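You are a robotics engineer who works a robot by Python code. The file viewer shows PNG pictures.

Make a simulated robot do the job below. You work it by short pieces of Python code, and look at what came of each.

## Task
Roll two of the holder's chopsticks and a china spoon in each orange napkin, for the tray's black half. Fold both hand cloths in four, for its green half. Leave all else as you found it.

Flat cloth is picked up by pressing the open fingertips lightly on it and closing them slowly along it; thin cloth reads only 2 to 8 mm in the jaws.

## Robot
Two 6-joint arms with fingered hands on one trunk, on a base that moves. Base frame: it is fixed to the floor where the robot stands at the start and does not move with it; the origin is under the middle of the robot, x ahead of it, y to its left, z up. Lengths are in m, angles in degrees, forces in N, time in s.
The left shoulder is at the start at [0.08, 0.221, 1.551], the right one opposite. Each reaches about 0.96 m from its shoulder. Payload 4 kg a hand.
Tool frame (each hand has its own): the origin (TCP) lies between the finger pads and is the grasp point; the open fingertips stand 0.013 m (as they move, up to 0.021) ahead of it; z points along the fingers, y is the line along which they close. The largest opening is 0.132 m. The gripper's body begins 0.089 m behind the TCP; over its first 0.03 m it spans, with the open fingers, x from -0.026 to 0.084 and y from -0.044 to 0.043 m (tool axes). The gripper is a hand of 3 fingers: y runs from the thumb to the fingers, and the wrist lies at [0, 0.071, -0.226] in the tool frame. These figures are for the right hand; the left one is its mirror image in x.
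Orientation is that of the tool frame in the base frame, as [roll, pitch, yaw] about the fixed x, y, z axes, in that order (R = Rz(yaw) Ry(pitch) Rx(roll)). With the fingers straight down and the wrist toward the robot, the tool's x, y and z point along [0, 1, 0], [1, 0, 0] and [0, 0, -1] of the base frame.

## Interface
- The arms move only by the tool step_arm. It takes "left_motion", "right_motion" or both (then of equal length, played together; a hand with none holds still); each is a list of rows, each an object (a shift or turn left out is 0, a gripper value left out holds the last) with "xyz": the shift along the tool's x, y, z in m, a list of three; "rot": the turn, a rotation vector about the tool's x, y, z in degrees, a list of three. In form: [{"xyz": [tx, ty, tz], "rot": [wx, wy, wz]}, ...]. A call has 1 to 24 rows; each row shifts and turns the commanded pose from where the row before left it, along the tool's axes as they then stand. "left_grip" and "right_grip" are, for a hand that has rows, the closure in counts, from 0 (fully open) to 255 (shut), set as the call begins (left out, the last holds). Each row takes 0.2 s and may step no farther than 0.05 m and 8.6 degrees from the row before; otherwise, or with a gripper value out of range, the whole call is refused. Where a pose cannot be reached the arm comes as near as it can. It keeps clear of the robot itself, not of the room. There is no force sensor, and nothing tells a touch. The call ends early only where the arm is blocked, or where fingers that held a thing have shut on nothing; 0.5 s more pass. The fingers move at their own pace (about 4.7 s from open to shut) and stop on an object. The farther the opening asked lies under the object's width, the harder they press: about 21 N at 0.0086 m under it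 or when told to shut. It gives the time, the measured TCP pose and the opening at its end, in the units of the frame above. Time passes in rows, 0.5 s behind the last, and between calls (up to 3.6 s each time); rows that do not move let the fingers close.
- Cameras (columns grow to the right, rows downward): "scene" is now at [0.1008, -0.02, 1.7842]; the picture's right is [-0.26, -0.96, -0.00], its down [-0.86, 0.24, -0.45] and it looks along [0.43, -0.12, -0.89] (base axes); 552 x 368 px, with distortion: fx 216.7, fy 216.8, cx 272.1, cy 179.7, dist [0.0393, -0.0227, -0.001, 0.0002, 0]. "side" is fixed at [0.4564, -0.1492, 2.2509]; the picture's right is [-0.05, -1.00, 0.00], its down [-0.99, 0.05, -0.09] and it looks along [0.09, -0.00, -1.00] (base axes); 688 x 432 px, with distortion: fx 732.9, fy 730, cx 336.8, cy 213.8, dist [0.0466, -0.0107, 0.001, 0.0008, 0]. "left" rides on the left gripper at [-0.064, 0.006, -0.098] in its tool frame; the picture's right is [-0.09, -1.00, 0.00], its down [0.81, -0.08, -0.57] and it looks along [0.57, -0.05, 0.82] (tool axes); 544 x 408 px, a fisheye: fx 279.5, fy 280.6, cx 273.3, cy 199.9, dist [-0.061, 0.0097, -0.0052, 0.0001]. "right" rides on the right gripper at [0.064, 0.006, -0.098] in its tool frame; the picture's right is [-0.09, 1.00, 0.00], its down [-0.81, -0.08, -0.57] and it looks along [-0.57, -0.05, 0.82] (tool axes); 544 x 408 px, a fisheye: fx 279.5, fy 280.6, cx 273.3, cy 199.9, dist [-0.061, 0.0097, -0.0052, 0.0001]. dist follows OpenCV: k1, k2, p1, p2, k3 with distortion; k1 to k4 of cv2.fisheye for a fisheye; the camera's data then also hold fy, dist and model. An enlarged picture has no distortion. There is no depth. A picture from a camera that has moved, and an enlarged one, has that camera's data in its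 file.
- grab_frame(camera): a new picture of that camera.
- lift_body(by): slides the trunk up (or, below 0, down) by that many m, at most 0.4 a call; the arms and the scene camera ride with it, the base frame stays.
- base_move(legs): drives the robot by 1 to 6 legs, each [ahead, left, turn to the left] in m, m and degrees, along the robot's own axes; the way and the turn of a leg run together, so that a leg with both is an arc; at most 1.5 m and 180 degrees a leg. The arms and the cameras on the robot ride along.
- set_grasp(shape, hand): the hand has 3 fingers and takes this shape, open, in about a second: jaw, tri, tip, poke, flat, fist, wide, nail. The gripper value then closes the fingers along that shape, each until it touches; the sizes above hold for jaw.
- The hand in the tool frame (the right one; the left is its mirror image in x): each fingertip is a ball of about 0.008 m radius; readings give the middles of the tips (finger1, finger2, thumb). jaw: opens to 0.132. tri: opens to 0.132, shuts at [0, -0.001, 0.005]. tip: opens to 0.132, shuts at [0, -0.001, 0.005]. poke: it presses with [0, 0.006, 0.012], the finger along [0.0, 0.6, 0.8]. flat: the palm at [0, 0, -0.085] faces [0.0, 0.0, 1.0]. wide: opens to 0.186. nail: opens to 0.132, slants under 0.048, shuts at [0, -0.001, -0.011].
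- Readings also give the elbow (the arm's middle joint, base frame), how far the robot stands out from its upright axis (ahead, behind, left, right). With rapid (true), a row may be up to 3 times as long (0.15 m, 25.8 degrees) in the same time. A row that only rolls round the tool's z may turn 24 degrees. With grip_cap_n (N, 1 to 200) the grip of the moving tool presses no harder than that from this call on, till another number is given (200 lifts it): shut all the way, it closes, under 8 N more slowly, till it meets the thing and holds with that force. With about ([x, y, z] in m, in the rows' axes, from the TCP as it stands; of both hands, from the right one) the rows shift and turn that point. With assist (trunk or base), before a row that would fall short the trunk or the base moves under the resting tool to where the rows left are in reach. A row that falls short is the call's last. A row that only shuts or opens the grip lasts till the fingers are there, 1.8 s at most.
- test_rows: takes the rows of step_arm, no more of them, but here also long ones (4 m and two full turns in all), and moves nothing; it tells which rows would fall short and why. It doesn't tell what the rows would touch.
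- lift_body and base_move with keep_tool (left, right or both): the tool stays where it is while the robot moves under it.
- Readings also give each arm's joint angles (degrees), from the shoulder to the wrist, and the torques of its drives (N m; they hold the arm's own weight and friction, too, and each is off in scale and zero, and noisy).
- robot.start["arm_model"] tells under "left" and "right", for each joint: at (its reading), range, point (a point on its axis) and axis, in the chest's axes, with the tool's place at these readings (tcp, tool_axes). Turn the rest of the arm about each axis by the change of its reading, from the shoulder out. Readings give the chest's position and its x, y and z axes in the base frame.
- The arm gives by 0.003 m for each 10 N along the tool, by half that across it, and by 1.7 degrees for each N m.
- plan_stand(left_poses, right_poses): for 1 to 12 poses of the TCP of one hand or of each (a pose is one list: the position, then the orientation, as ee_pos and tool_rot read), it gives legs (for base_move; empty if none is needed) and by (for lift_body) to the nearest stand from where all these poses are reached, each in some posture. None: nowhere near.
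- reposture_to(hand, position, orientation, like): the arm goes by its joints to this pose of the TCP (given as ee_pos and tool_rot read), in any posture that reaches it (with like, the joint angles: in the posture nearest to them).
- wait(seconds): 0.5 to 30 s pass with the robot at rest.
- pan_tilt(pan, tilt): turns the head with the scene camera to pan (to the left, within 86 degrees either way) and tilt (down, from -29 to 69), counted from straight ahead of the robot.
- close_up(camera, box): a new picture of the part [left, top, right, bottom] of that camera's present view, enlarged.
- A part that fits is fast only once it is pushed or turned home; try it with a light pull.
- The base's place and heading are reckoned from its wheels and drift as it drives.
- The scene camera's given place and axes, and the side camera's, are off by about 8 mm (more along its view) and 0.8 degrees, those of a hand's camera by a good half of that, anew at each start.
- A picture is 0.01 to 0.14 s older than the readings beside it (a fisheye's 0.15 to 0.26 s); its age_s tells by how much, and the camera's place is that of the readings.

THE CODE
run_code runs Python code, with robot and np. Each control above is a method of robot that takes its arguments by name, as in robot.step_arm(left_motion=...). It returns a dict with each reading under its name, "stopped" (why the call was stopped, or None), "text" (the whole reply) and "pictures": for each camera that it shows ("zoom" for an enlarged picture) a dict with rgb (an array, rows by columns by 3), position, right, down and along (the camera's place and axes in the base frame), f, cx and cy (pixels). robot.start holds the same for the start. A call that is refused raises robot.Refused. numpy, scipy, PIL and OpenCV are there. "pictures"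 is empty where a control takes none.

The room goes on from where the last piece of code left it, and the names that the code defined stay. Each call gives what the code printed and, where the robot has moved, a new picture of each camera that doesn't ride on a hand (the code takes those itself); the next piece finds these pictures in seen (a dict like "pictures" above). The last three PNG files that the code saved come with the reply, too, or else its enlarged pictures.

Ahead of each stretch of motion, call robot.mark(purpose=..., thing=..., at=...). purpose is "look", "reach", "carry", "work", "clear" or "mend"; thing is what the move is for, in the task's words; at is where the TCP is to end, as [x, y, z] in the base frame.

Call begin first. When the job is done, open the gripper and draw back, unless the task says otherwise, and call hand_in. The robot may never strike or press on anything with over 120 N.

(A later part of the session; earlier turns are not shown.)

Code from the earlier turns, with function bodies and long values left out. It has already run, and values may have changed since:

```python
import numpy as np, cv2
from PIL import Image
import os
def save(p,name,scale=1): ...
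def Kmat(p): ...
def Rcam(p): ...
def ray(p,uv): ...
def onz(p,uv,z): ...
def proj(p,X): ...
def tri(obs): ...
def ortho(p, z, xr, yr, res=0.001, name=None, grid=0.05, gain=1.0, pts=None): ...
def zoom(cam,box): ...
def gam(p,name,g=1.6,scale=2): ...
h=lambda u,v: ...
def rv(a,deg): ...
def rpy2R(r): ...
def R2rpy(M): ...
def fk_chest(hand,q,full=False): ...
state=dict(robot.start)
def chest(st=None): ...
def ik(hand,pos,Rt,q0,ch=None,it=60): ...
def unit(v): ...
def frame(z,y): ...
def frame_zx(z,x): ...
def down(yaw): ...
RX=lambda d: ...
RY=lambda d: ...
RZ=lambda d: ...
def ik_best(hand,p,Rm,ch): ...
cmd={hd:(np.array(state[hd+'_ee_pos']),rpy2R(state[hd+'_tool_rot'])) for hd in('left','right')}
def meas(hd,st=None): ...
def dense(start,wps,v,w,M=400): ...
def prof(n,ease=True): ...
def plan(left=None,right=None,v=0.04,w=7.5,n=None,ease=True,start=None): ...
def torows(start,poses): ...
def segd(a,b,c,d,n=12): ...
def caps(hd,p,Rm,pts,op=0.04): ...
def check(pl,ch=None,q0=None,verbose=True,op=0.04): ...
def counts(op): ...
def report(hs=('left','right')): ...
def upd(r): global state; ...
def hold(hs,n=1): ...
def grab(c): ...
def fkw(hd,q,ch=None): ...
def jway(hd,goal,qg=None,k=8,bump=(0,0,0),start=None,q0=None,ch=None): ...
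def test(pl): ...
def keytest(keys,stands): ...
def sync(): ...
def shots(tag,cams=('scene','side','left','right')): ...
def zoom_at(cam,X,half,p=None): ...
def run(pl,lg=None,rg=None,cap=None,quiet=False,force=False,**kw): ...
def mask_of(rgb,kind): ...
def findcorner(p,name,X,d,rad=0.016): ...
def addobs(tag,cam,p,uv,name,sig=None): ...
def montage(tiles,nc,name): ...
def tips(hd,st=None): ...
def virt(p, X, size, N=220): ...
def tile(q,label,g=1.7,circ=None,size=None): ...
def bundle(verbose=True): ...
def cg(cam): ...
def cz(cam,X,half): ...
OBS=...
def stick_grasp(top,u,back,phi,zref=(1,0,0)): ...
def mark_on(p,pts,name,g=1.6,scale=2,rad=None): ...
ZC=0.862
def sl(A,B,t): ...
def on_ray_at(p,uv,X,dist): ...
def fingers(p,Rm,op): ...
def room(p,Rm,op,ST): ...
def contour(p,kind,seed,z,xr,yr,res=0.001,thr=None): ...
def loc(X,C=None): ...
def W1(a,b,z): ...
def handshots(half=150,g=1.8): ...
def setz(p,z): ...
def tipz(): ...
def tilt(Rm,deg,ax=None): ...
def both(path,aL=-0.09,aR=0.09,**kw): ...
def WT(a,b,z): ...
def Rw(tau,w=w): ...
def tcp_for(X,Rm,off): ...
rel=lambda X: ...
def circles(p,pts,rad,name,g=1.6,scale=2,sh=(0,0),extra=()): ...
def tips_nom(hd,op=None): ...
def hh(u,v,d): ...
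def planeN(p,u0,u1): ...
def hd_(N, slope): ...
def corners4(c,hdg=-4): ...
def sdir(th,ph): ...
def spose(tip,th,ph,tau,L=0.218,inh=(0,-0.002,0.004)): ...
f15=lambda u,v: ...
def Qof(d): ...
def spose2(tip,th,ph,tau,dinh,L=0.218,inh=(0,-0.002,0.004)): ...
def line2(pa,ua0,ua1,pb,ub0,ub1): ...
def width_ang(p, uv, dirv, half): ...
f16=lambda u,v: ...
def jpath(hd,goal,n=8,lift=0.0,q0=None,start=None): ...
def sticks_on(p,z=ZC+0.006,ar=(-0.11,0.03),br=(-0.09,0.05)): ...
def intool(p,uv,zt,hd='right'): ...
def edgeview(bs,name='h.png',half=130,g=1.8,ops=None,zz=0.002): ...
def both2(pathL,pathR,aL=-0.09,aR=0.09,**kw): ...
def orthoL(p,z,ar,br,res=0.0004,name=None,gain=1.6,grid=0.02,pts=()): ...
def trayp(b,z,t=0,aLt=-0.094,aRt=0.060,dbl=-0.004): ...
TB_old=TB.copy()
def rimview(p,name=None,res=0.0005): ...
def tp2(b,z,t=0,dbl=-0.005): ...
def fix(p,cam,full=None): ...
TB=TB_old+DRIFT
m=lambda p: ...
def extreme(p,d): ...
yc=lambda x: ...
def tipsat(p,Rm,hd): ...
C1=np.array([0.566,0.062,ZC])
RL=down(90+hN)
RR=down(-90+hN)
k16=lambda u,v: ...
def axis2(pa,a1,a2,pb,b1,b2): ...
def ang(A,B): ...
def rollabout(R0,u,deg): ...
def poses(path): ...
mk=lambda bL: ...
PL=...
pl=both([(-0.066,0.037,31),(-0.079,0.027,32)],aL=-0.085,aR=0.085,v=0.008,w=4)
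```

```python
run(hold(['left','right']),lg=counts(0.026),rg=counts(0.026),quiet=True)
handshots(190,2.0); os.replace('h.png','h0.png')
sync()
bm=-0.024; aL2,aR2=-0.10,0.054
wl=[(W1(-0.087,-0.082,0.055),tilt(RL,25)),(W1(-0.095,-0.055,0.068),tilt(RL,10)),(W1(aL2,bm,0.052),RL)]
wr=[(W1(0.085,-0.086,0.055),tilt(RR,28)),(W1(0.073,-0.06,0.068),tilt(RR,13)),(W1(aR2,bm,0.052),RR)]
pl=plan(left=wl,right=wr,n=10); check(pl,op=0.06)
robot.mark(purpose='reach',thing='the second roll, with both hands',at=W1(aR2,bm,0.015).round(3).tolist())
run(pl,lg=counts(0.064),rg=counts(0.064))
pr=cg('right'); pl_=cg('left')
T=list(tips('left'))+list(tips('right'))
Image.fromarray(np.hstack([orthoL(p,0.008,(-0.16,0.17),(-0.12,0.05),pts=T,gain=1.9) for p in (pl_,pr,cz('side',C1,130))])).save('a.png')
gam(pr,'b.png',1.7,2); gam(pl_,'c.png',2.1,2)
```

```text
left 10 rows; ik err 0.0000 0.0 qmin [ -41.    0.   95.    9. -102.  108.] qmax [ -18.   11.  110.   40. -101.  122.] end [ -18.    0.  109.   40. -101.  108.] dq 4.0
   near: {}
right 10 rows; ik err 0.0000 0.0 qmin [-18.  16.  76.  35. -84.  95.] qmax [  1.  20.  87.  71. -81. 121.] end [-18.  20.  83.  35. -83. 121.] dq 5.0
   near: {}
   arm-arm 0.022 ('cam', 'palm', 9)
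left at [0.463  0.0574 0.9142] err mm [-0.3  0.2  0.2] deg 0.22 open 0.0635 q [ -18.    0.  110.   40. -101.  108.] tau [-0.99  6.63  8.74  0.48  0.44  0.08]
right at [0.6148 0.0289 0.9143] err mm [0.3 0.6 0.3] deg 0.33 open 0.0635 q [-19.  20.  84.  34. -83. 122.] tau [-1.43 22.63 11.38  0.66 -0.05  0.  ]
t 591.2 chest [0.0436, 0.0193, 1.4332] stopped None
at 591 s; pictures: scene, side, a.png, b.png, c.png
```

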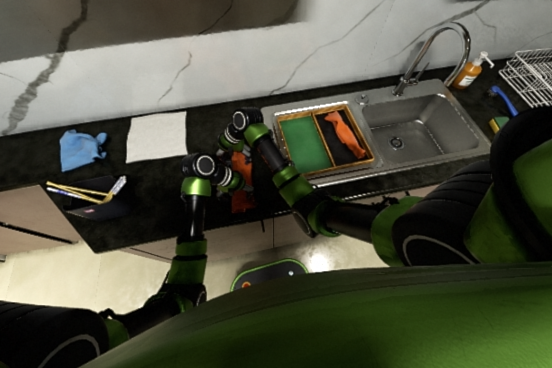

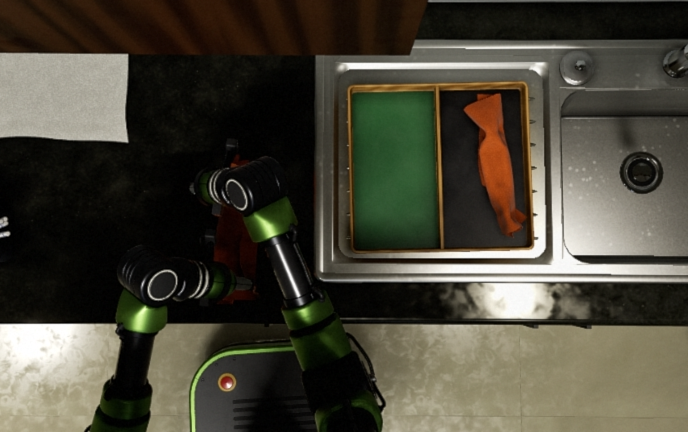

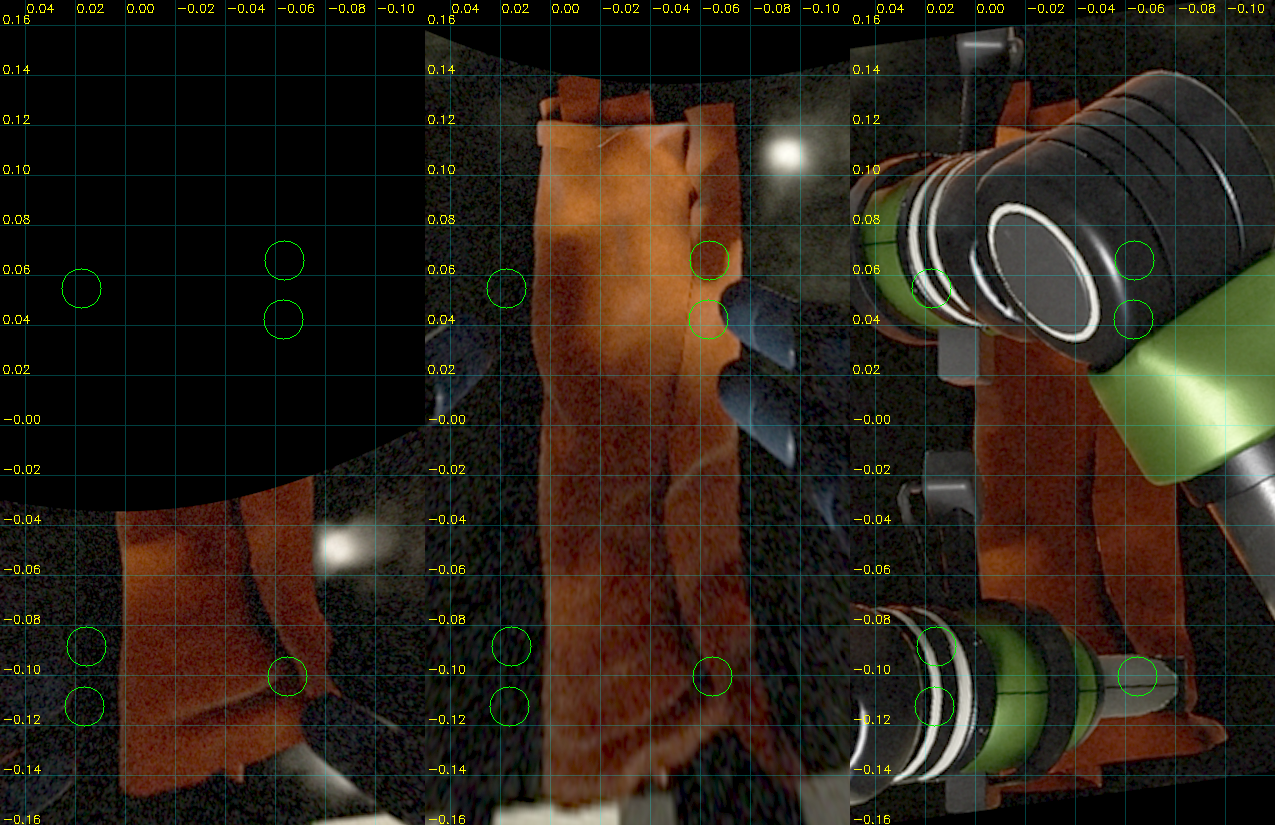

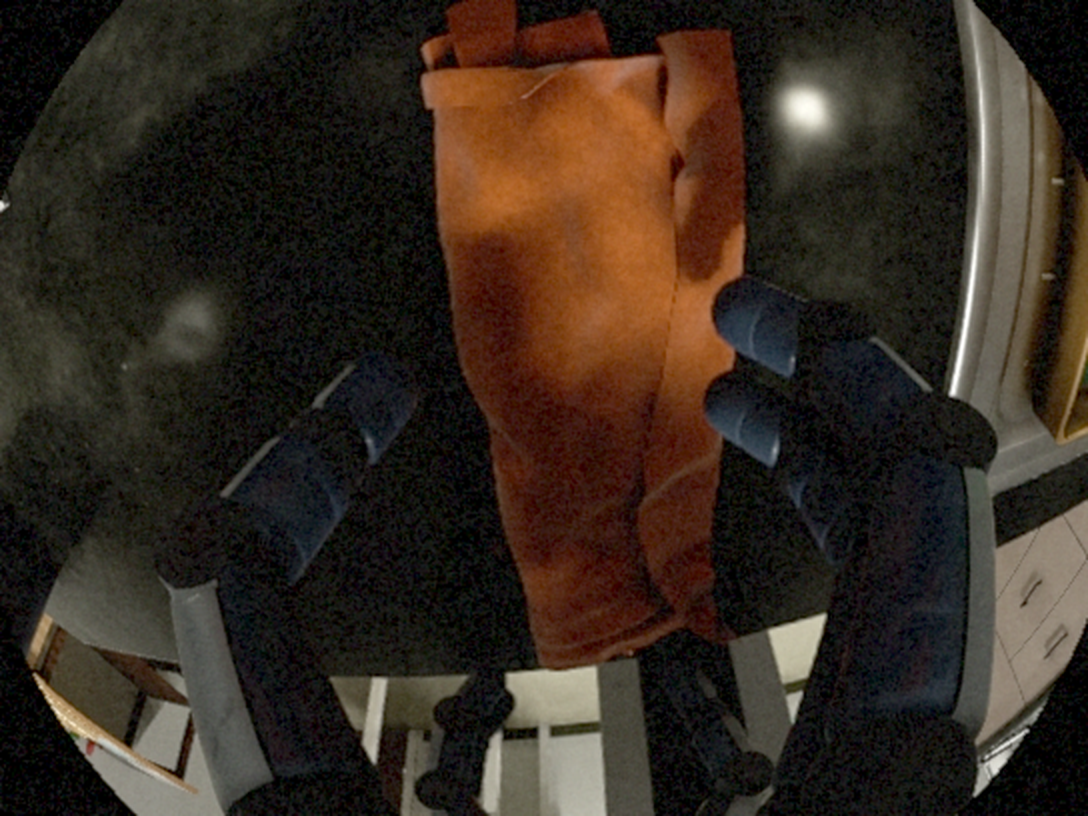

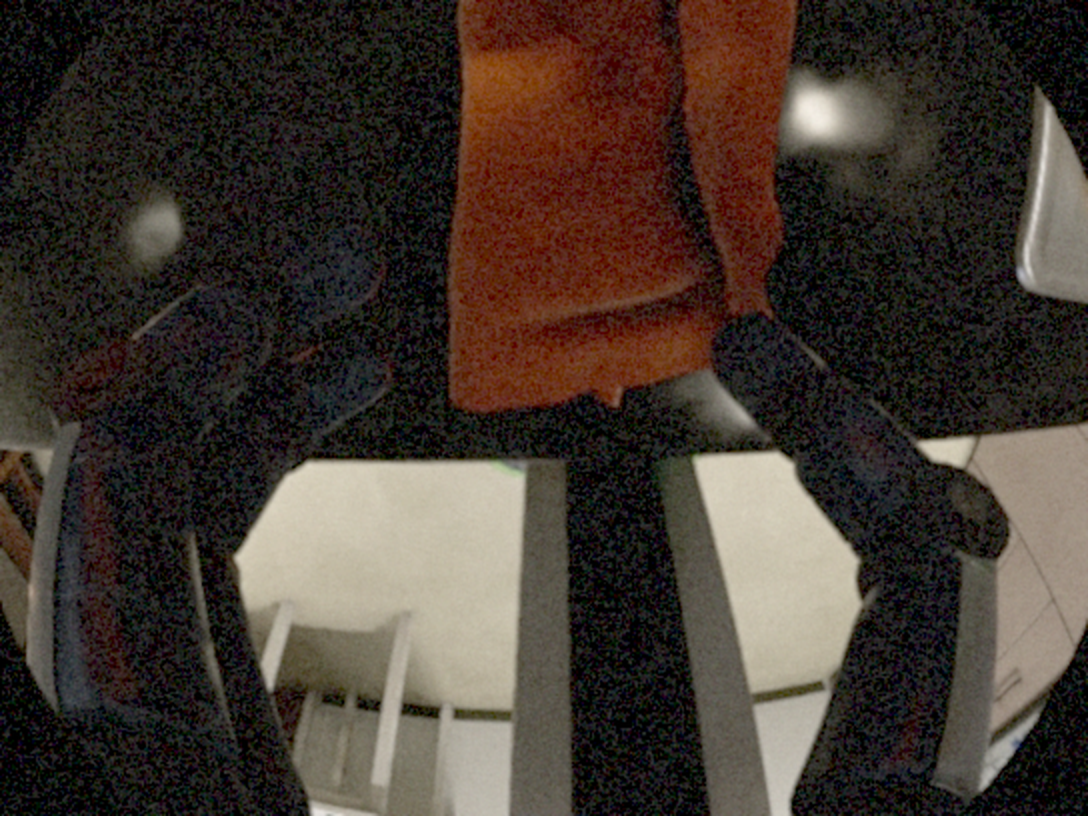

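```python
sync(); aL2,aR2=-0.102,0.050
gL=W1(aL2,-0.024,0.0172); gR=W1(aR2,-0.0225,0.0172)
pl=plan(left=[(gL+[0,0,0.015],RL),(gL,RL)],right=[(gR+[0,0,0.015],RR),(gR,RR)],v=0.012); check(pl,op=0.064)
run(pl); handshots(190,2.0); os.replace('h.png','a.png')
gL2=W1(aL2,-0.038,0.0168)
pl=plan(left=[(gL2,RL)],right=[(setz(gR,ZC+0.0168),RR)],n=9,ease=False)
for hd in pl: pl[hd]+=[pl[hd][-1]]*3
run(pl,lg=255,rg=255,cap=9)
print(state['left_fingertips'],state['right_fingertips']); handshots(200,2.0); gam(cz('scene',C1,55),'c.png',1.9)
```

```text
left 3 rows; ik err 0.0000 0.0 qmin [-18.  -1. 105.  40. -99. 105.] qmax [-18.  -0. 108.  40. -96. 107.] end [-18.  -1. 105.  40. -96. 105.] dq 2.0
   near: {}
right 3 rows; ik err 0.0000 0.0 qmin [-19.  19.  79.  34. -82. 118.] qmax [-18.  20.  82.  35. -78. 121.] end [-19.  19.  79.  35. -78. 118.] dq 2.0
   near: {}
   arm-arm 0.02 ('cam', 'palm', 2)
left at [0.4614 0.058  0.8795] err mm [0.1 0.5 0.3] deg 0.22 open 0.0635 q [-18.  -1. 106.  40. -97. 105.] tau [-0.24  7.31  8.22  0.59  0.31  0.04]
right at [0.6102 0.0305 0.8787] err mm [-0.7 -0.  -0.5] deg 0.41 open 0.0635 q [-19.  19.  80.  34. -79. 119.] tau [-1.350e+00  2.202e+01  1.169e+01  4.600e-01 -5.000e-02 -1.000e-02]
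t 592.4 chest [0.0436, 0.0194, 1.4332] stopped None
left at [0.4592 0.0437 0.8809] err mm [ 0.5 -0.1  2.1] deg 0.25 open 0.0 q [-20.  -1. 106.  39. -95. 106.] tau [-1.87  5.92  6.71  0.52 -0.02  0.13]
right at [0.6102 0.0303 0.8793] err mm [-0.7 -0.2  0.5] deg 0.33 open 0.0099 q [-19.  19.  80.  34. -79. 119.] tau [-1.56 22.45 11.19  0.68  0.15  0.04]
t 595.4 chest [0.0432, 0.0193, 1.4332] stopped None
[[-0.0118, 0.0109, 0.007], [0.0121, 0.0062, 0.0062], [0.0004, -0.0083, 0.0048]] [[0.0114, 0.001, 0.0051], [-0.0122, 0.0061, 0.0058], [-0.0009, -0.024, 0.0047]]
at 596 s; pictures: scene, side, a.png, h.png, c.png
```

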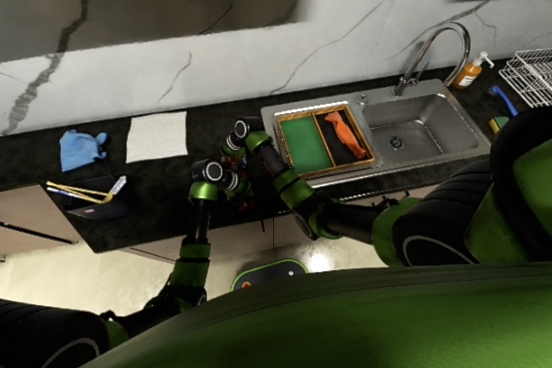

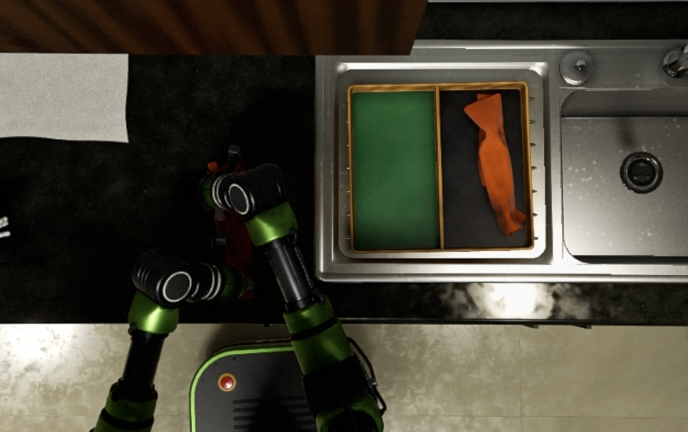

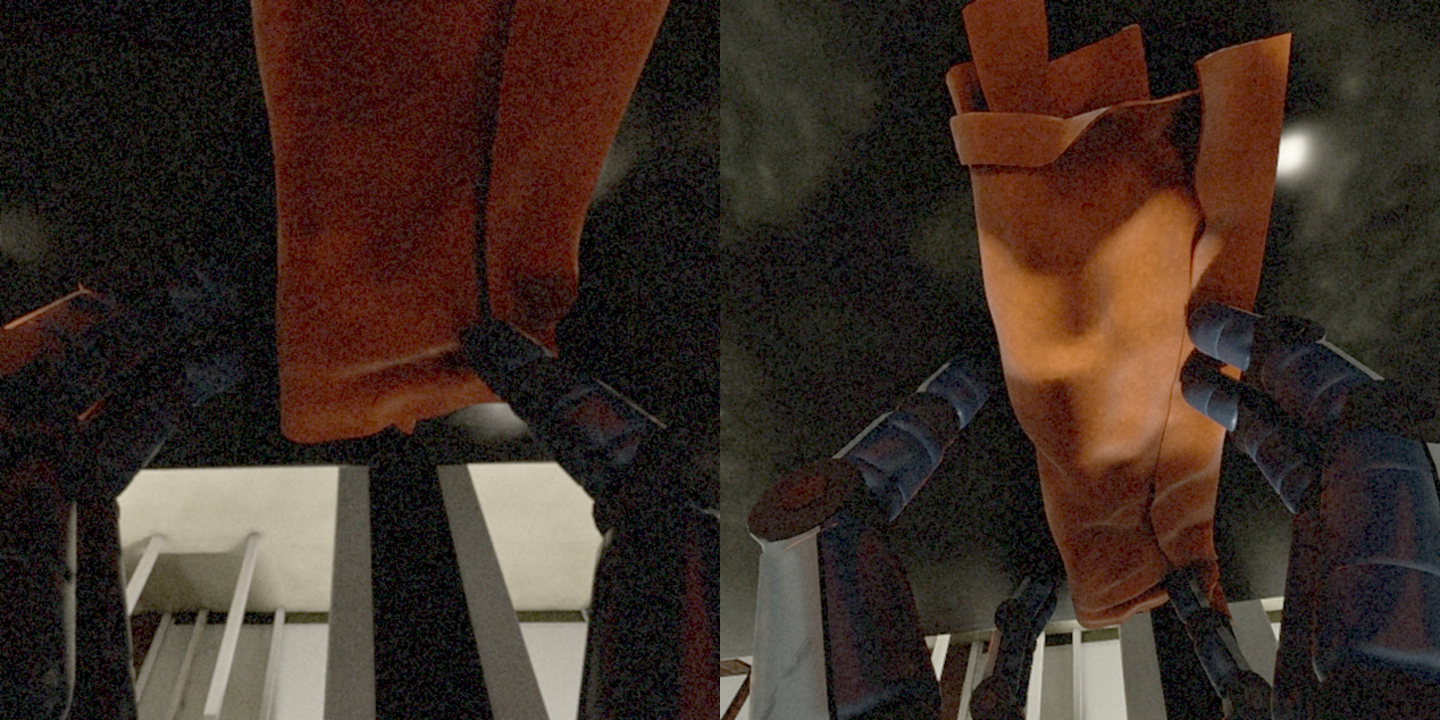

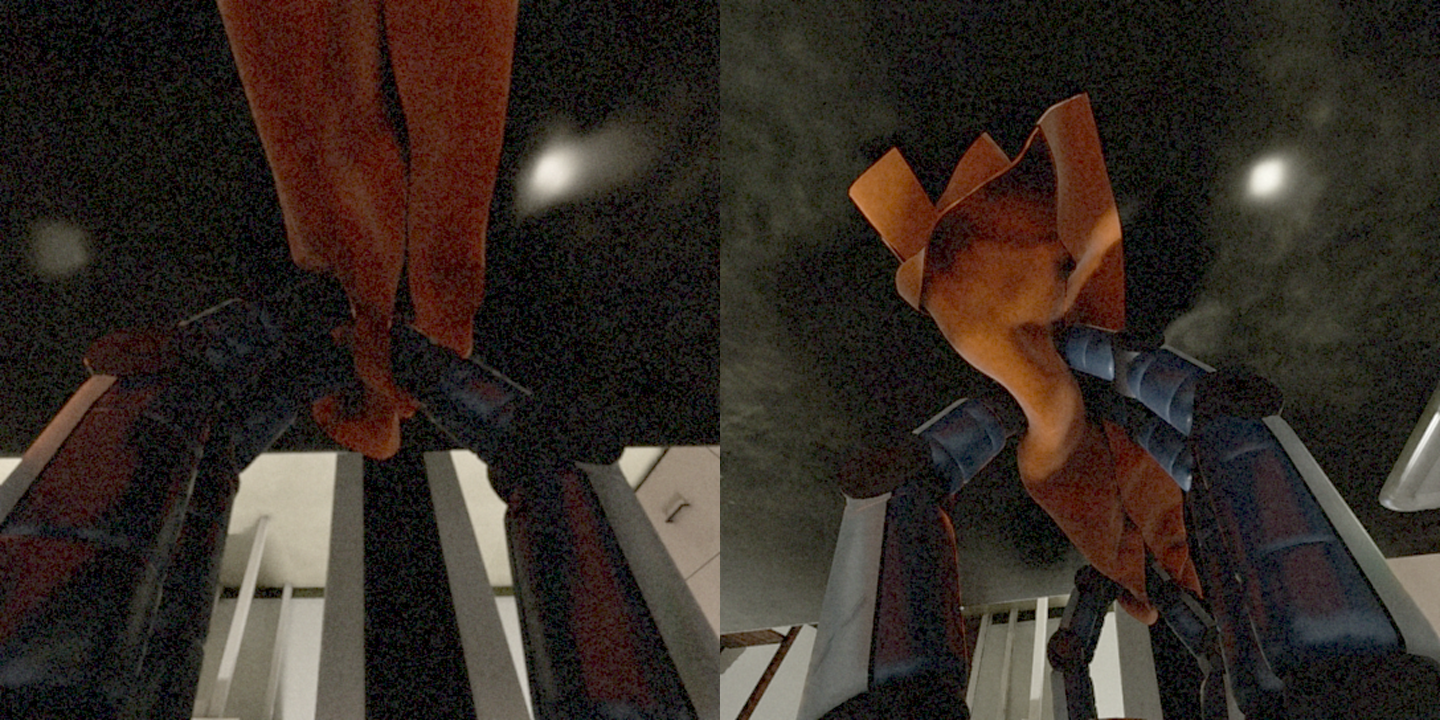

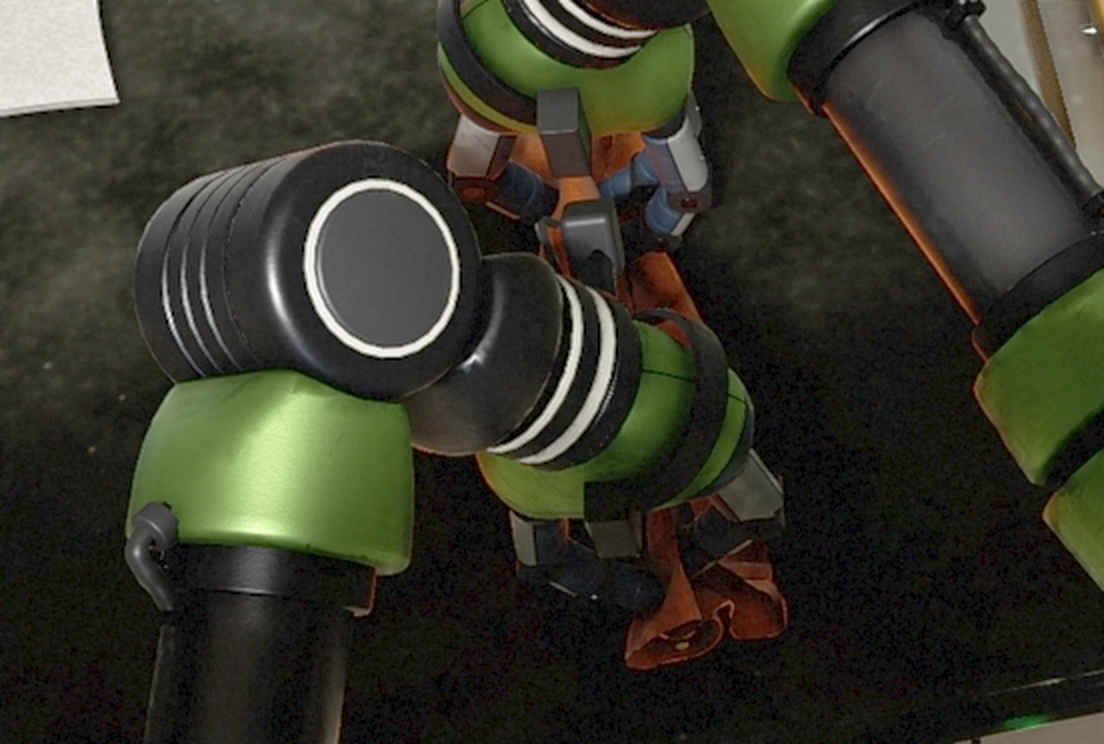

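```python
print(OBS)
handshots(200); os.replace('h.png','a.png')
mark_on(cz('side',W1(0,-0.03,0.0),130),list(tips('left'))+list(tips('right')),'b.png',g=1.8)
gam(cz('scene',W1(0,-0.03,0.0),60),'c.png',1.9)
```

```text
{'holder': (array([0.565, 0.525, 0.88 ]), array([0.565, 0.525, 0.93 ]), 0.075), 'cl': (array([0.59334905, 0.54929368, 0.98044581]), array([0.62764494, 0.59422292, 1.03767932]), 0.012), 'c7': (array([0.5735535 , 0.49950785, 0.94202649]), array([0.58899202, 0.41406718, 1.02486093]), 0.004), 'c5': (array([0.5730032 , 0.49003998, 0.93852921]), array([0.57526633, 0.40307507, 1.02118501]), 0.004), 'c6': (array([0.57354873, 0.49476348, 0.92745956]), array([0.58394216, 0.40117434, 1.00184402]), 0.004), 'c2': (array([0.56300447, 0.47869965, 0.94000166]), array([0.56708331, 0.38947227, 1.02013802]), 0.004)}
at 596 s; pictures: a.png, b.png, c.png
```

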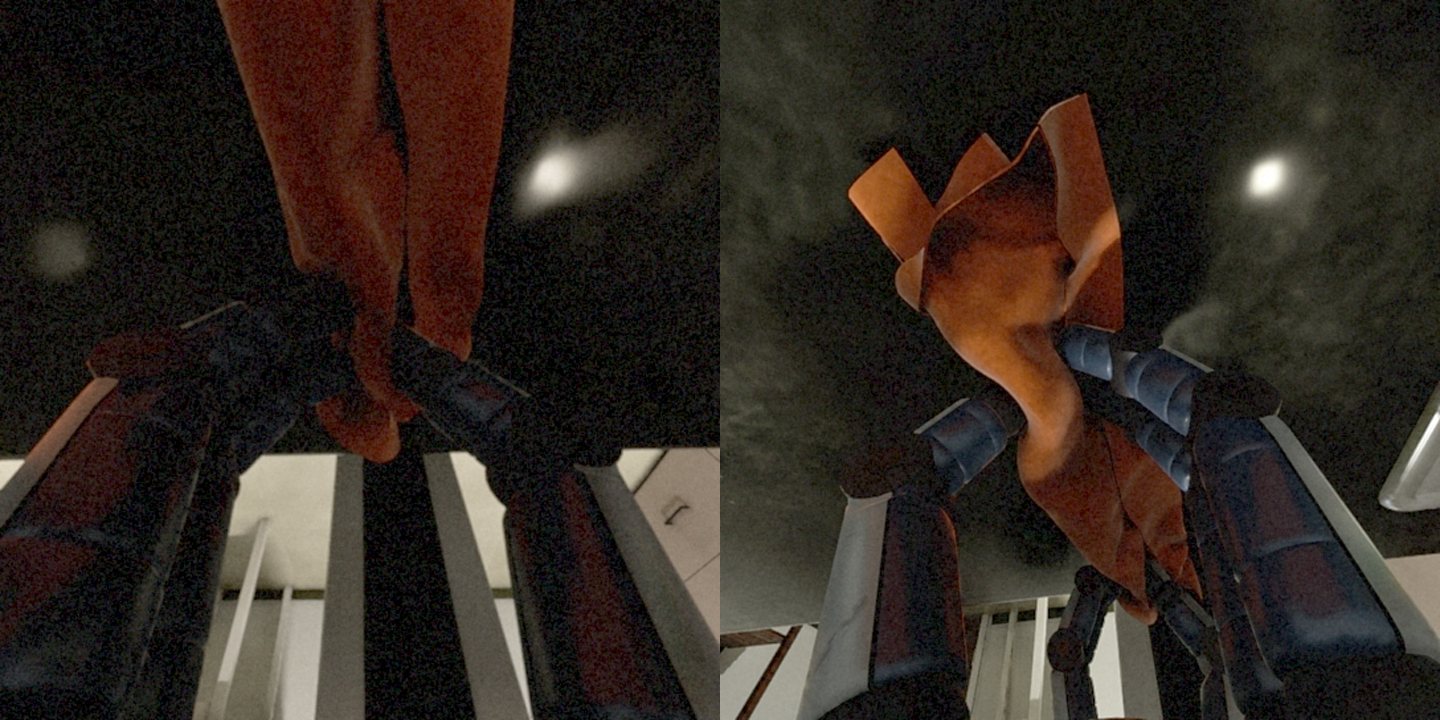

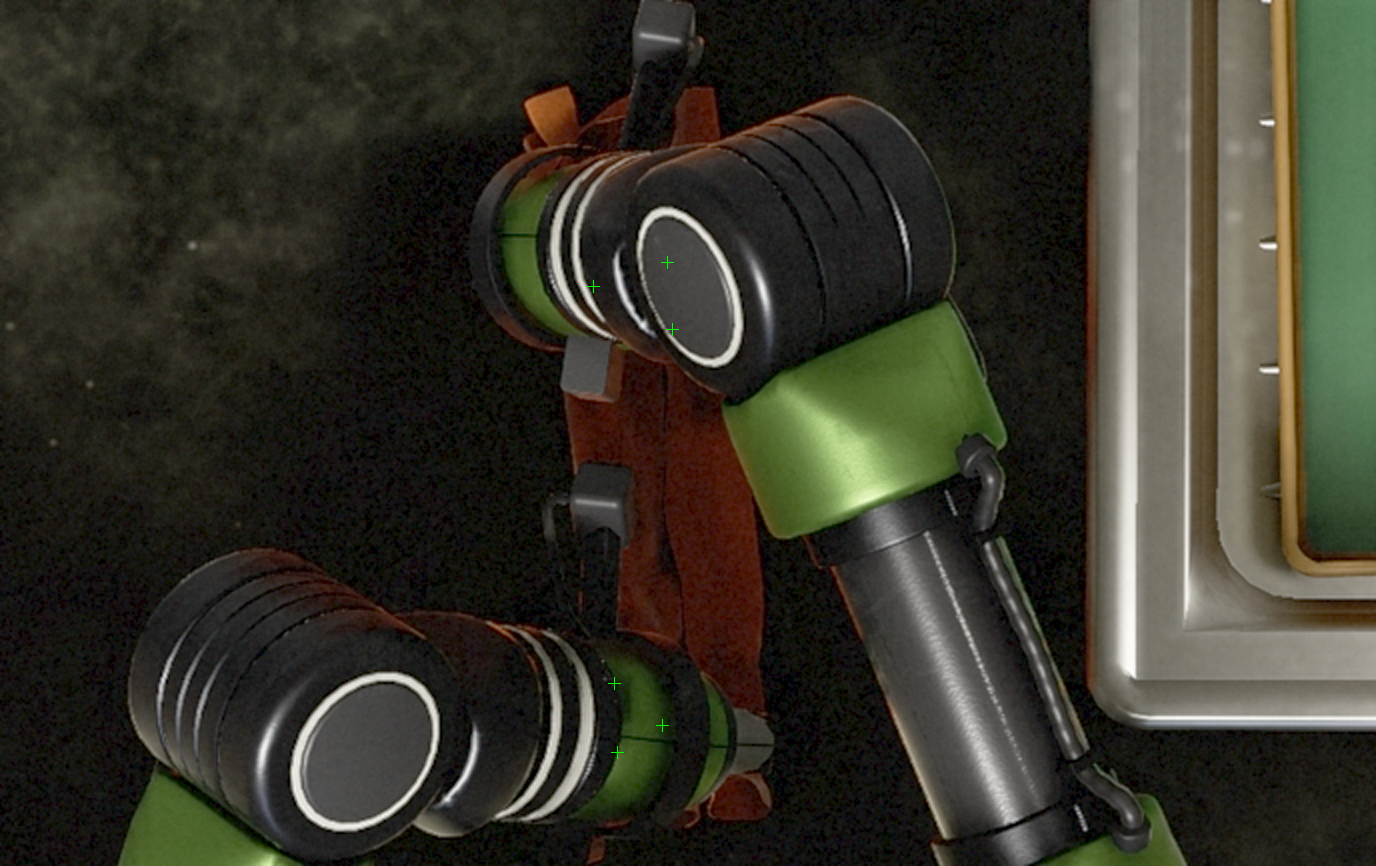

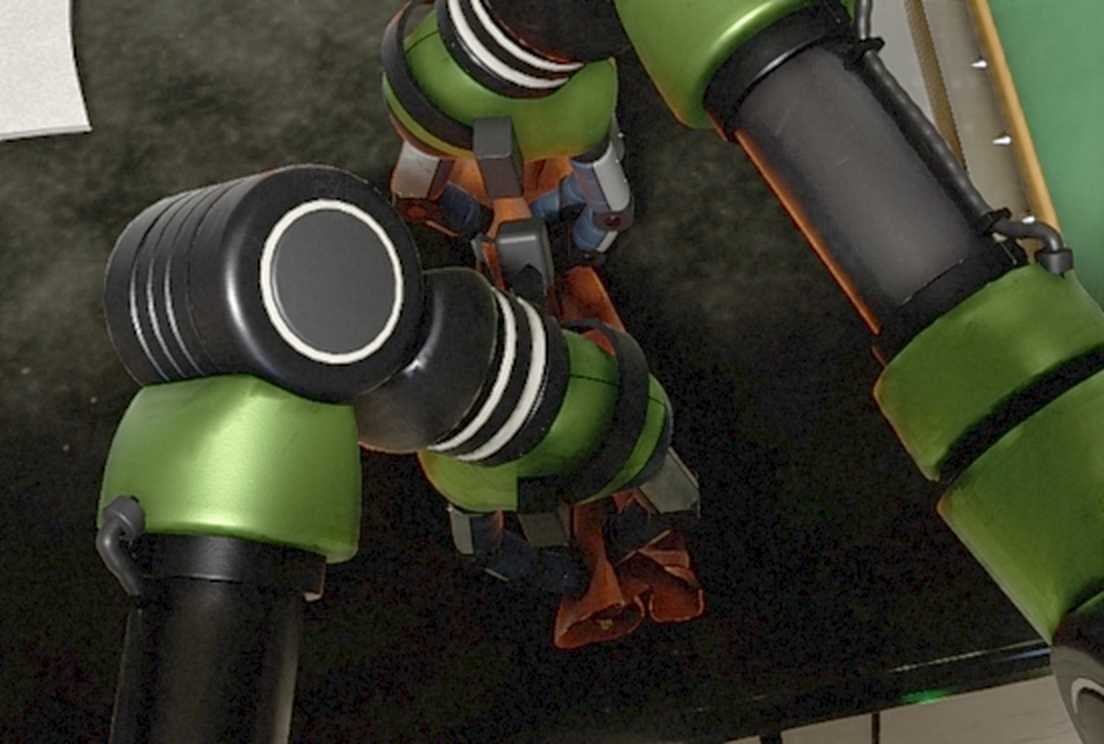

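```python
def core(hd):
    T=tips(hd); return ((T[0]+T[1])/2+T[2])/2
cL,cRr=core('left'),core('right'); print(cL,cRr,np.degrees(np.arctan2(*(cRr-cL)[[1,0]])))
print(tips('left'),tips('right')); print(cmd['left'][0],cmd['right'][0],meas('left')[0],meas('right')[0])
pL,pR=cmd['left'][0],cmd['right'][0]
pl=plan(left=[(pL+[0,0,0.03],RL),(pL+[0.03,0,0.085],RL)],right=[(pR+[0,0,0.03],RR),(pR+[0.03,0,0.085],RR)],v=0.010); check(pl,op=0.01)
print(TB,TB_old,WT(-0.093,0.036,0),WT(0.061,0.036,0))
ps=cz('side',WT(0,0.0,0),100); ortho(ps,0.88,(0.46,0.84),(-0.56,-0.30),res=0.0004,gain=1.6,grid=0.02,name='a.png')
```

```text
[0.45896646 0.04389159 0.8752    ] [0.61148139 0.0404389  0.87417267] -1.296860422955785
[[0.47283504 0.05224131 0.8739587 ]
 [0.44847614 0.05205799 0.87470057]
 [0.45727732 0.03563353 0.87607037]] [[0.62119144 0.02713783 0.87418542]
 [0.59705103 0.02658918 0.87355332]
 [0.61384154 0.0540143  0.87447598]]
[0.45868621 0.04378598 0.8788    ] [0.61089828 0.03052947 0.8788    ] [0.4592 0.0437 0.8809] [0.6102 0.0303 0.8793]
left 12 rows; ik err 0.0000 0.0 qmin [ -20.   -0.  105.   40. -106.  106.] qmax [-19.   7. 111.  41. -96. 114.] end [ -19.    7.  110.   41. -106.  114.] dq 1.0
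   near: {}
right 12 rows; ik err 0.0000 0.0 qmin [-19.  20.  79.  34. -88. 119.] qmax [-17.  26.  85.  35. -79. 124.] end [-17.  26.  83.  35. -88. 124.] dq 1.0
   near: {}
   arm-arm 0.021 ('cam', 'palm', 6)
[ 0.647 -0.443  0.867] [ 0.647 -0.435  0.867] [ 0.55531303 -0.40377628  0.867     ] [ 0.70921922 -0.4091508   0.867     ]
at 596 s; pictures: a.png
```

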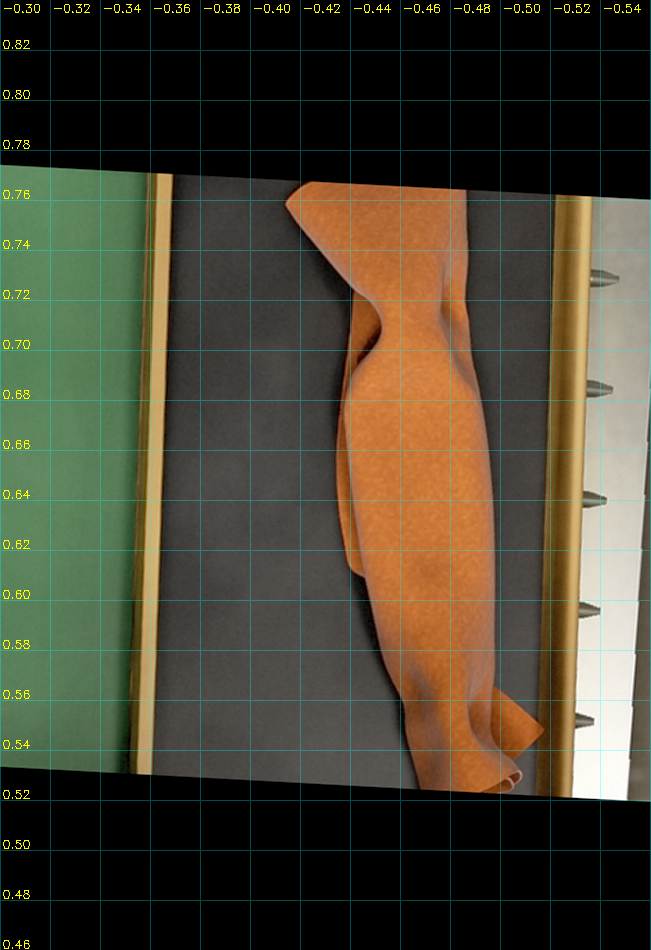

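```python
robot.mark(purpose='carry',thing="second roll to the tray's black half",at=WT(0.058,0.036,0.018).round(3).tolist())
pl=plan(left=[(pL+[0,0,0.03],RL),(pL+[0.045,0,0.088],RL)],right=[(pR+[0,0,0.03],RR),(pR+[0.045,0,0.088],RR)],v=0.011); check(pl,op=0.01)
run(pl)
handshots(204); gam(cz('scene',W1(0.04,-0.03,0.08),60),'c.png',1.9); mark_on(cz('side',W1(0.04,-0.03,0.08),130),[],'b.png',g=2.0)
```

```text
left 12 rows; ik err 0.0000 0.0 qmin [ -20.   -0.  105.   40. -106.  107.] qmax [-18.   9. 110.  42. -96. 113.] end [ -18.    9.  108.   42. -106.  113.] dq 1.0
   near: {}
right 12 rows; ik err 0.0000 0.0 qmin [-19.  20.  79.  34. -87. 119.] qmax [-17.  28.  85.  35. -79. 123.] end [-17.  28.  80.  35. -87. 123.] dq 2.0
   near: {}
   arm-arm 0.021 ('cam', 'palm', 0)
left at [0.5039 0.0428 0.9667] err mm [ 0.2 -1.  -0.1] deg 0.32 open 0.0 q [ -18.    9.  109.   41. -106.  114.] tau [-0.89 10.72  7.97  0.69  0.27  0.29]
right at [0.6555 0.0309 0.967 ] err mm [-0.4  0.4  0.2] deg 0.33 open 0.0022 q [-17.  28.  81.  34. -88. 124.] tau [-1.72 26.6  11.95  0.53  0.2  -0.07]
t 599.7 chest [0.0442, 0.0194, 1.4332] stopped None
at 600 s; pictures: scene, side, h.png, c.png, b.png
```

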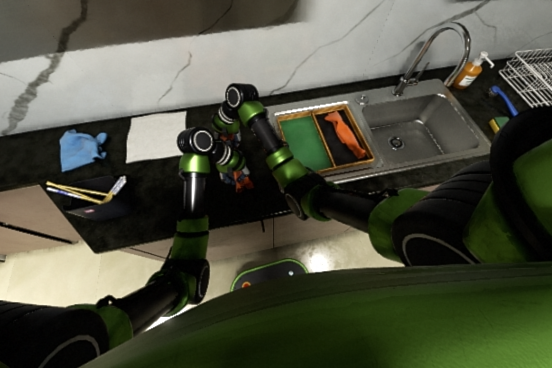

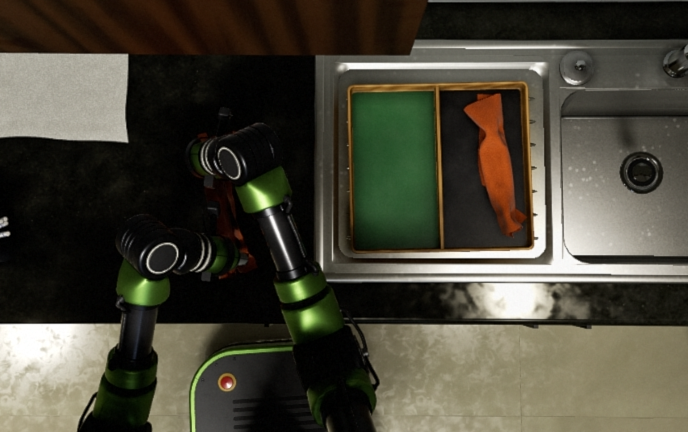

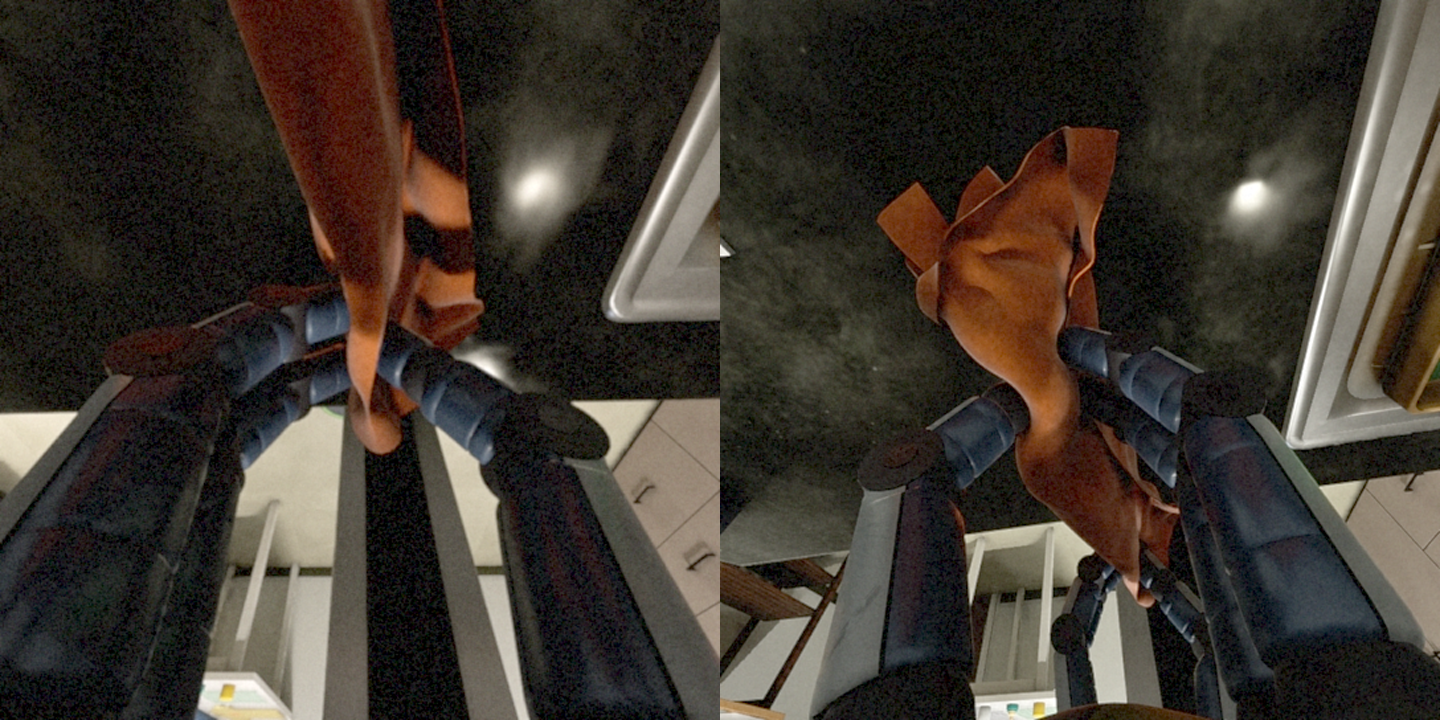

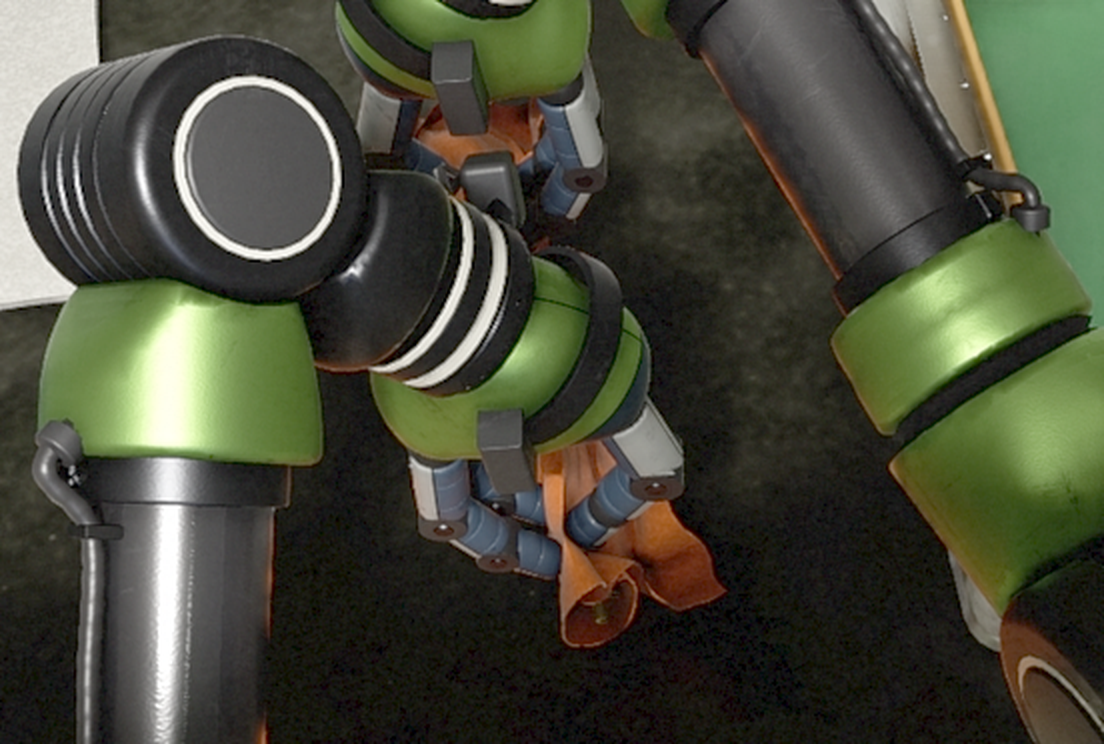

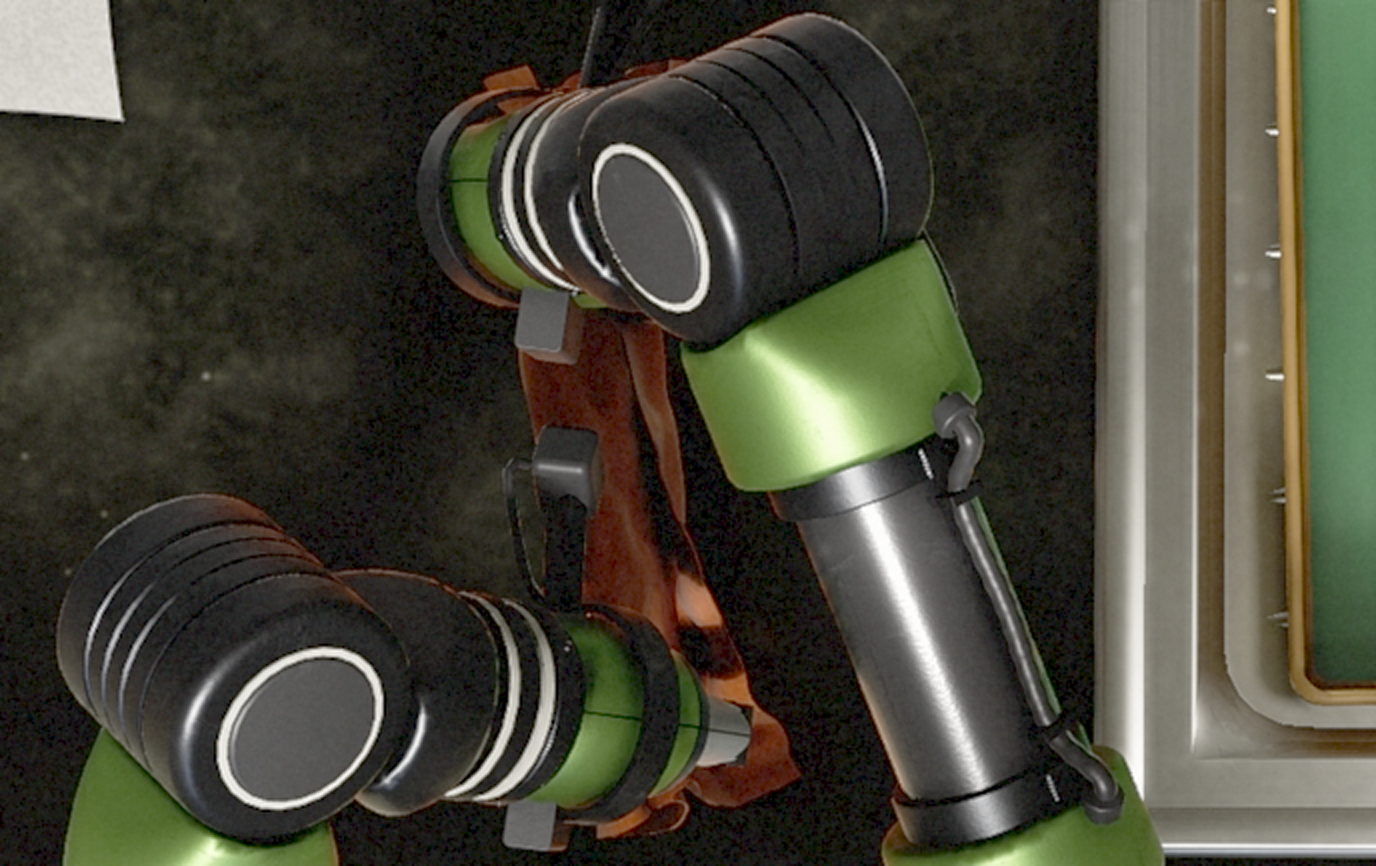

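```python
Xn=np.array([0.465,0.03,0.945])
pc=cz('scene',Xn,17); gam(pc,'a.png',1.9,2)
ps=cz('side',Xn,45); gam(ps,'b.png',1.9,2)
pr=cg('right'); pl_=cg('left')
gam(pl_,'c.png',2.0,2)
print(pc['rgb'].shape,ps['rgb'].shape, state['left_fingertips'],state['right_fingertips'])
```

```text
(372, 552, 3) (433, 688, 3) [[-0.0117, 0.0076, 0.0064], [0.0121, 0.0062, 0.0062], [-0.0003, -0.0096, 0.0043]] [[0.0119, -0.0024, 0.0048], [-0.0122, 0.0001, 0.0045], [0.0003, -0.0165, 0.0022]]
at 600 s; pictures: a.png, b.png, c.png
```

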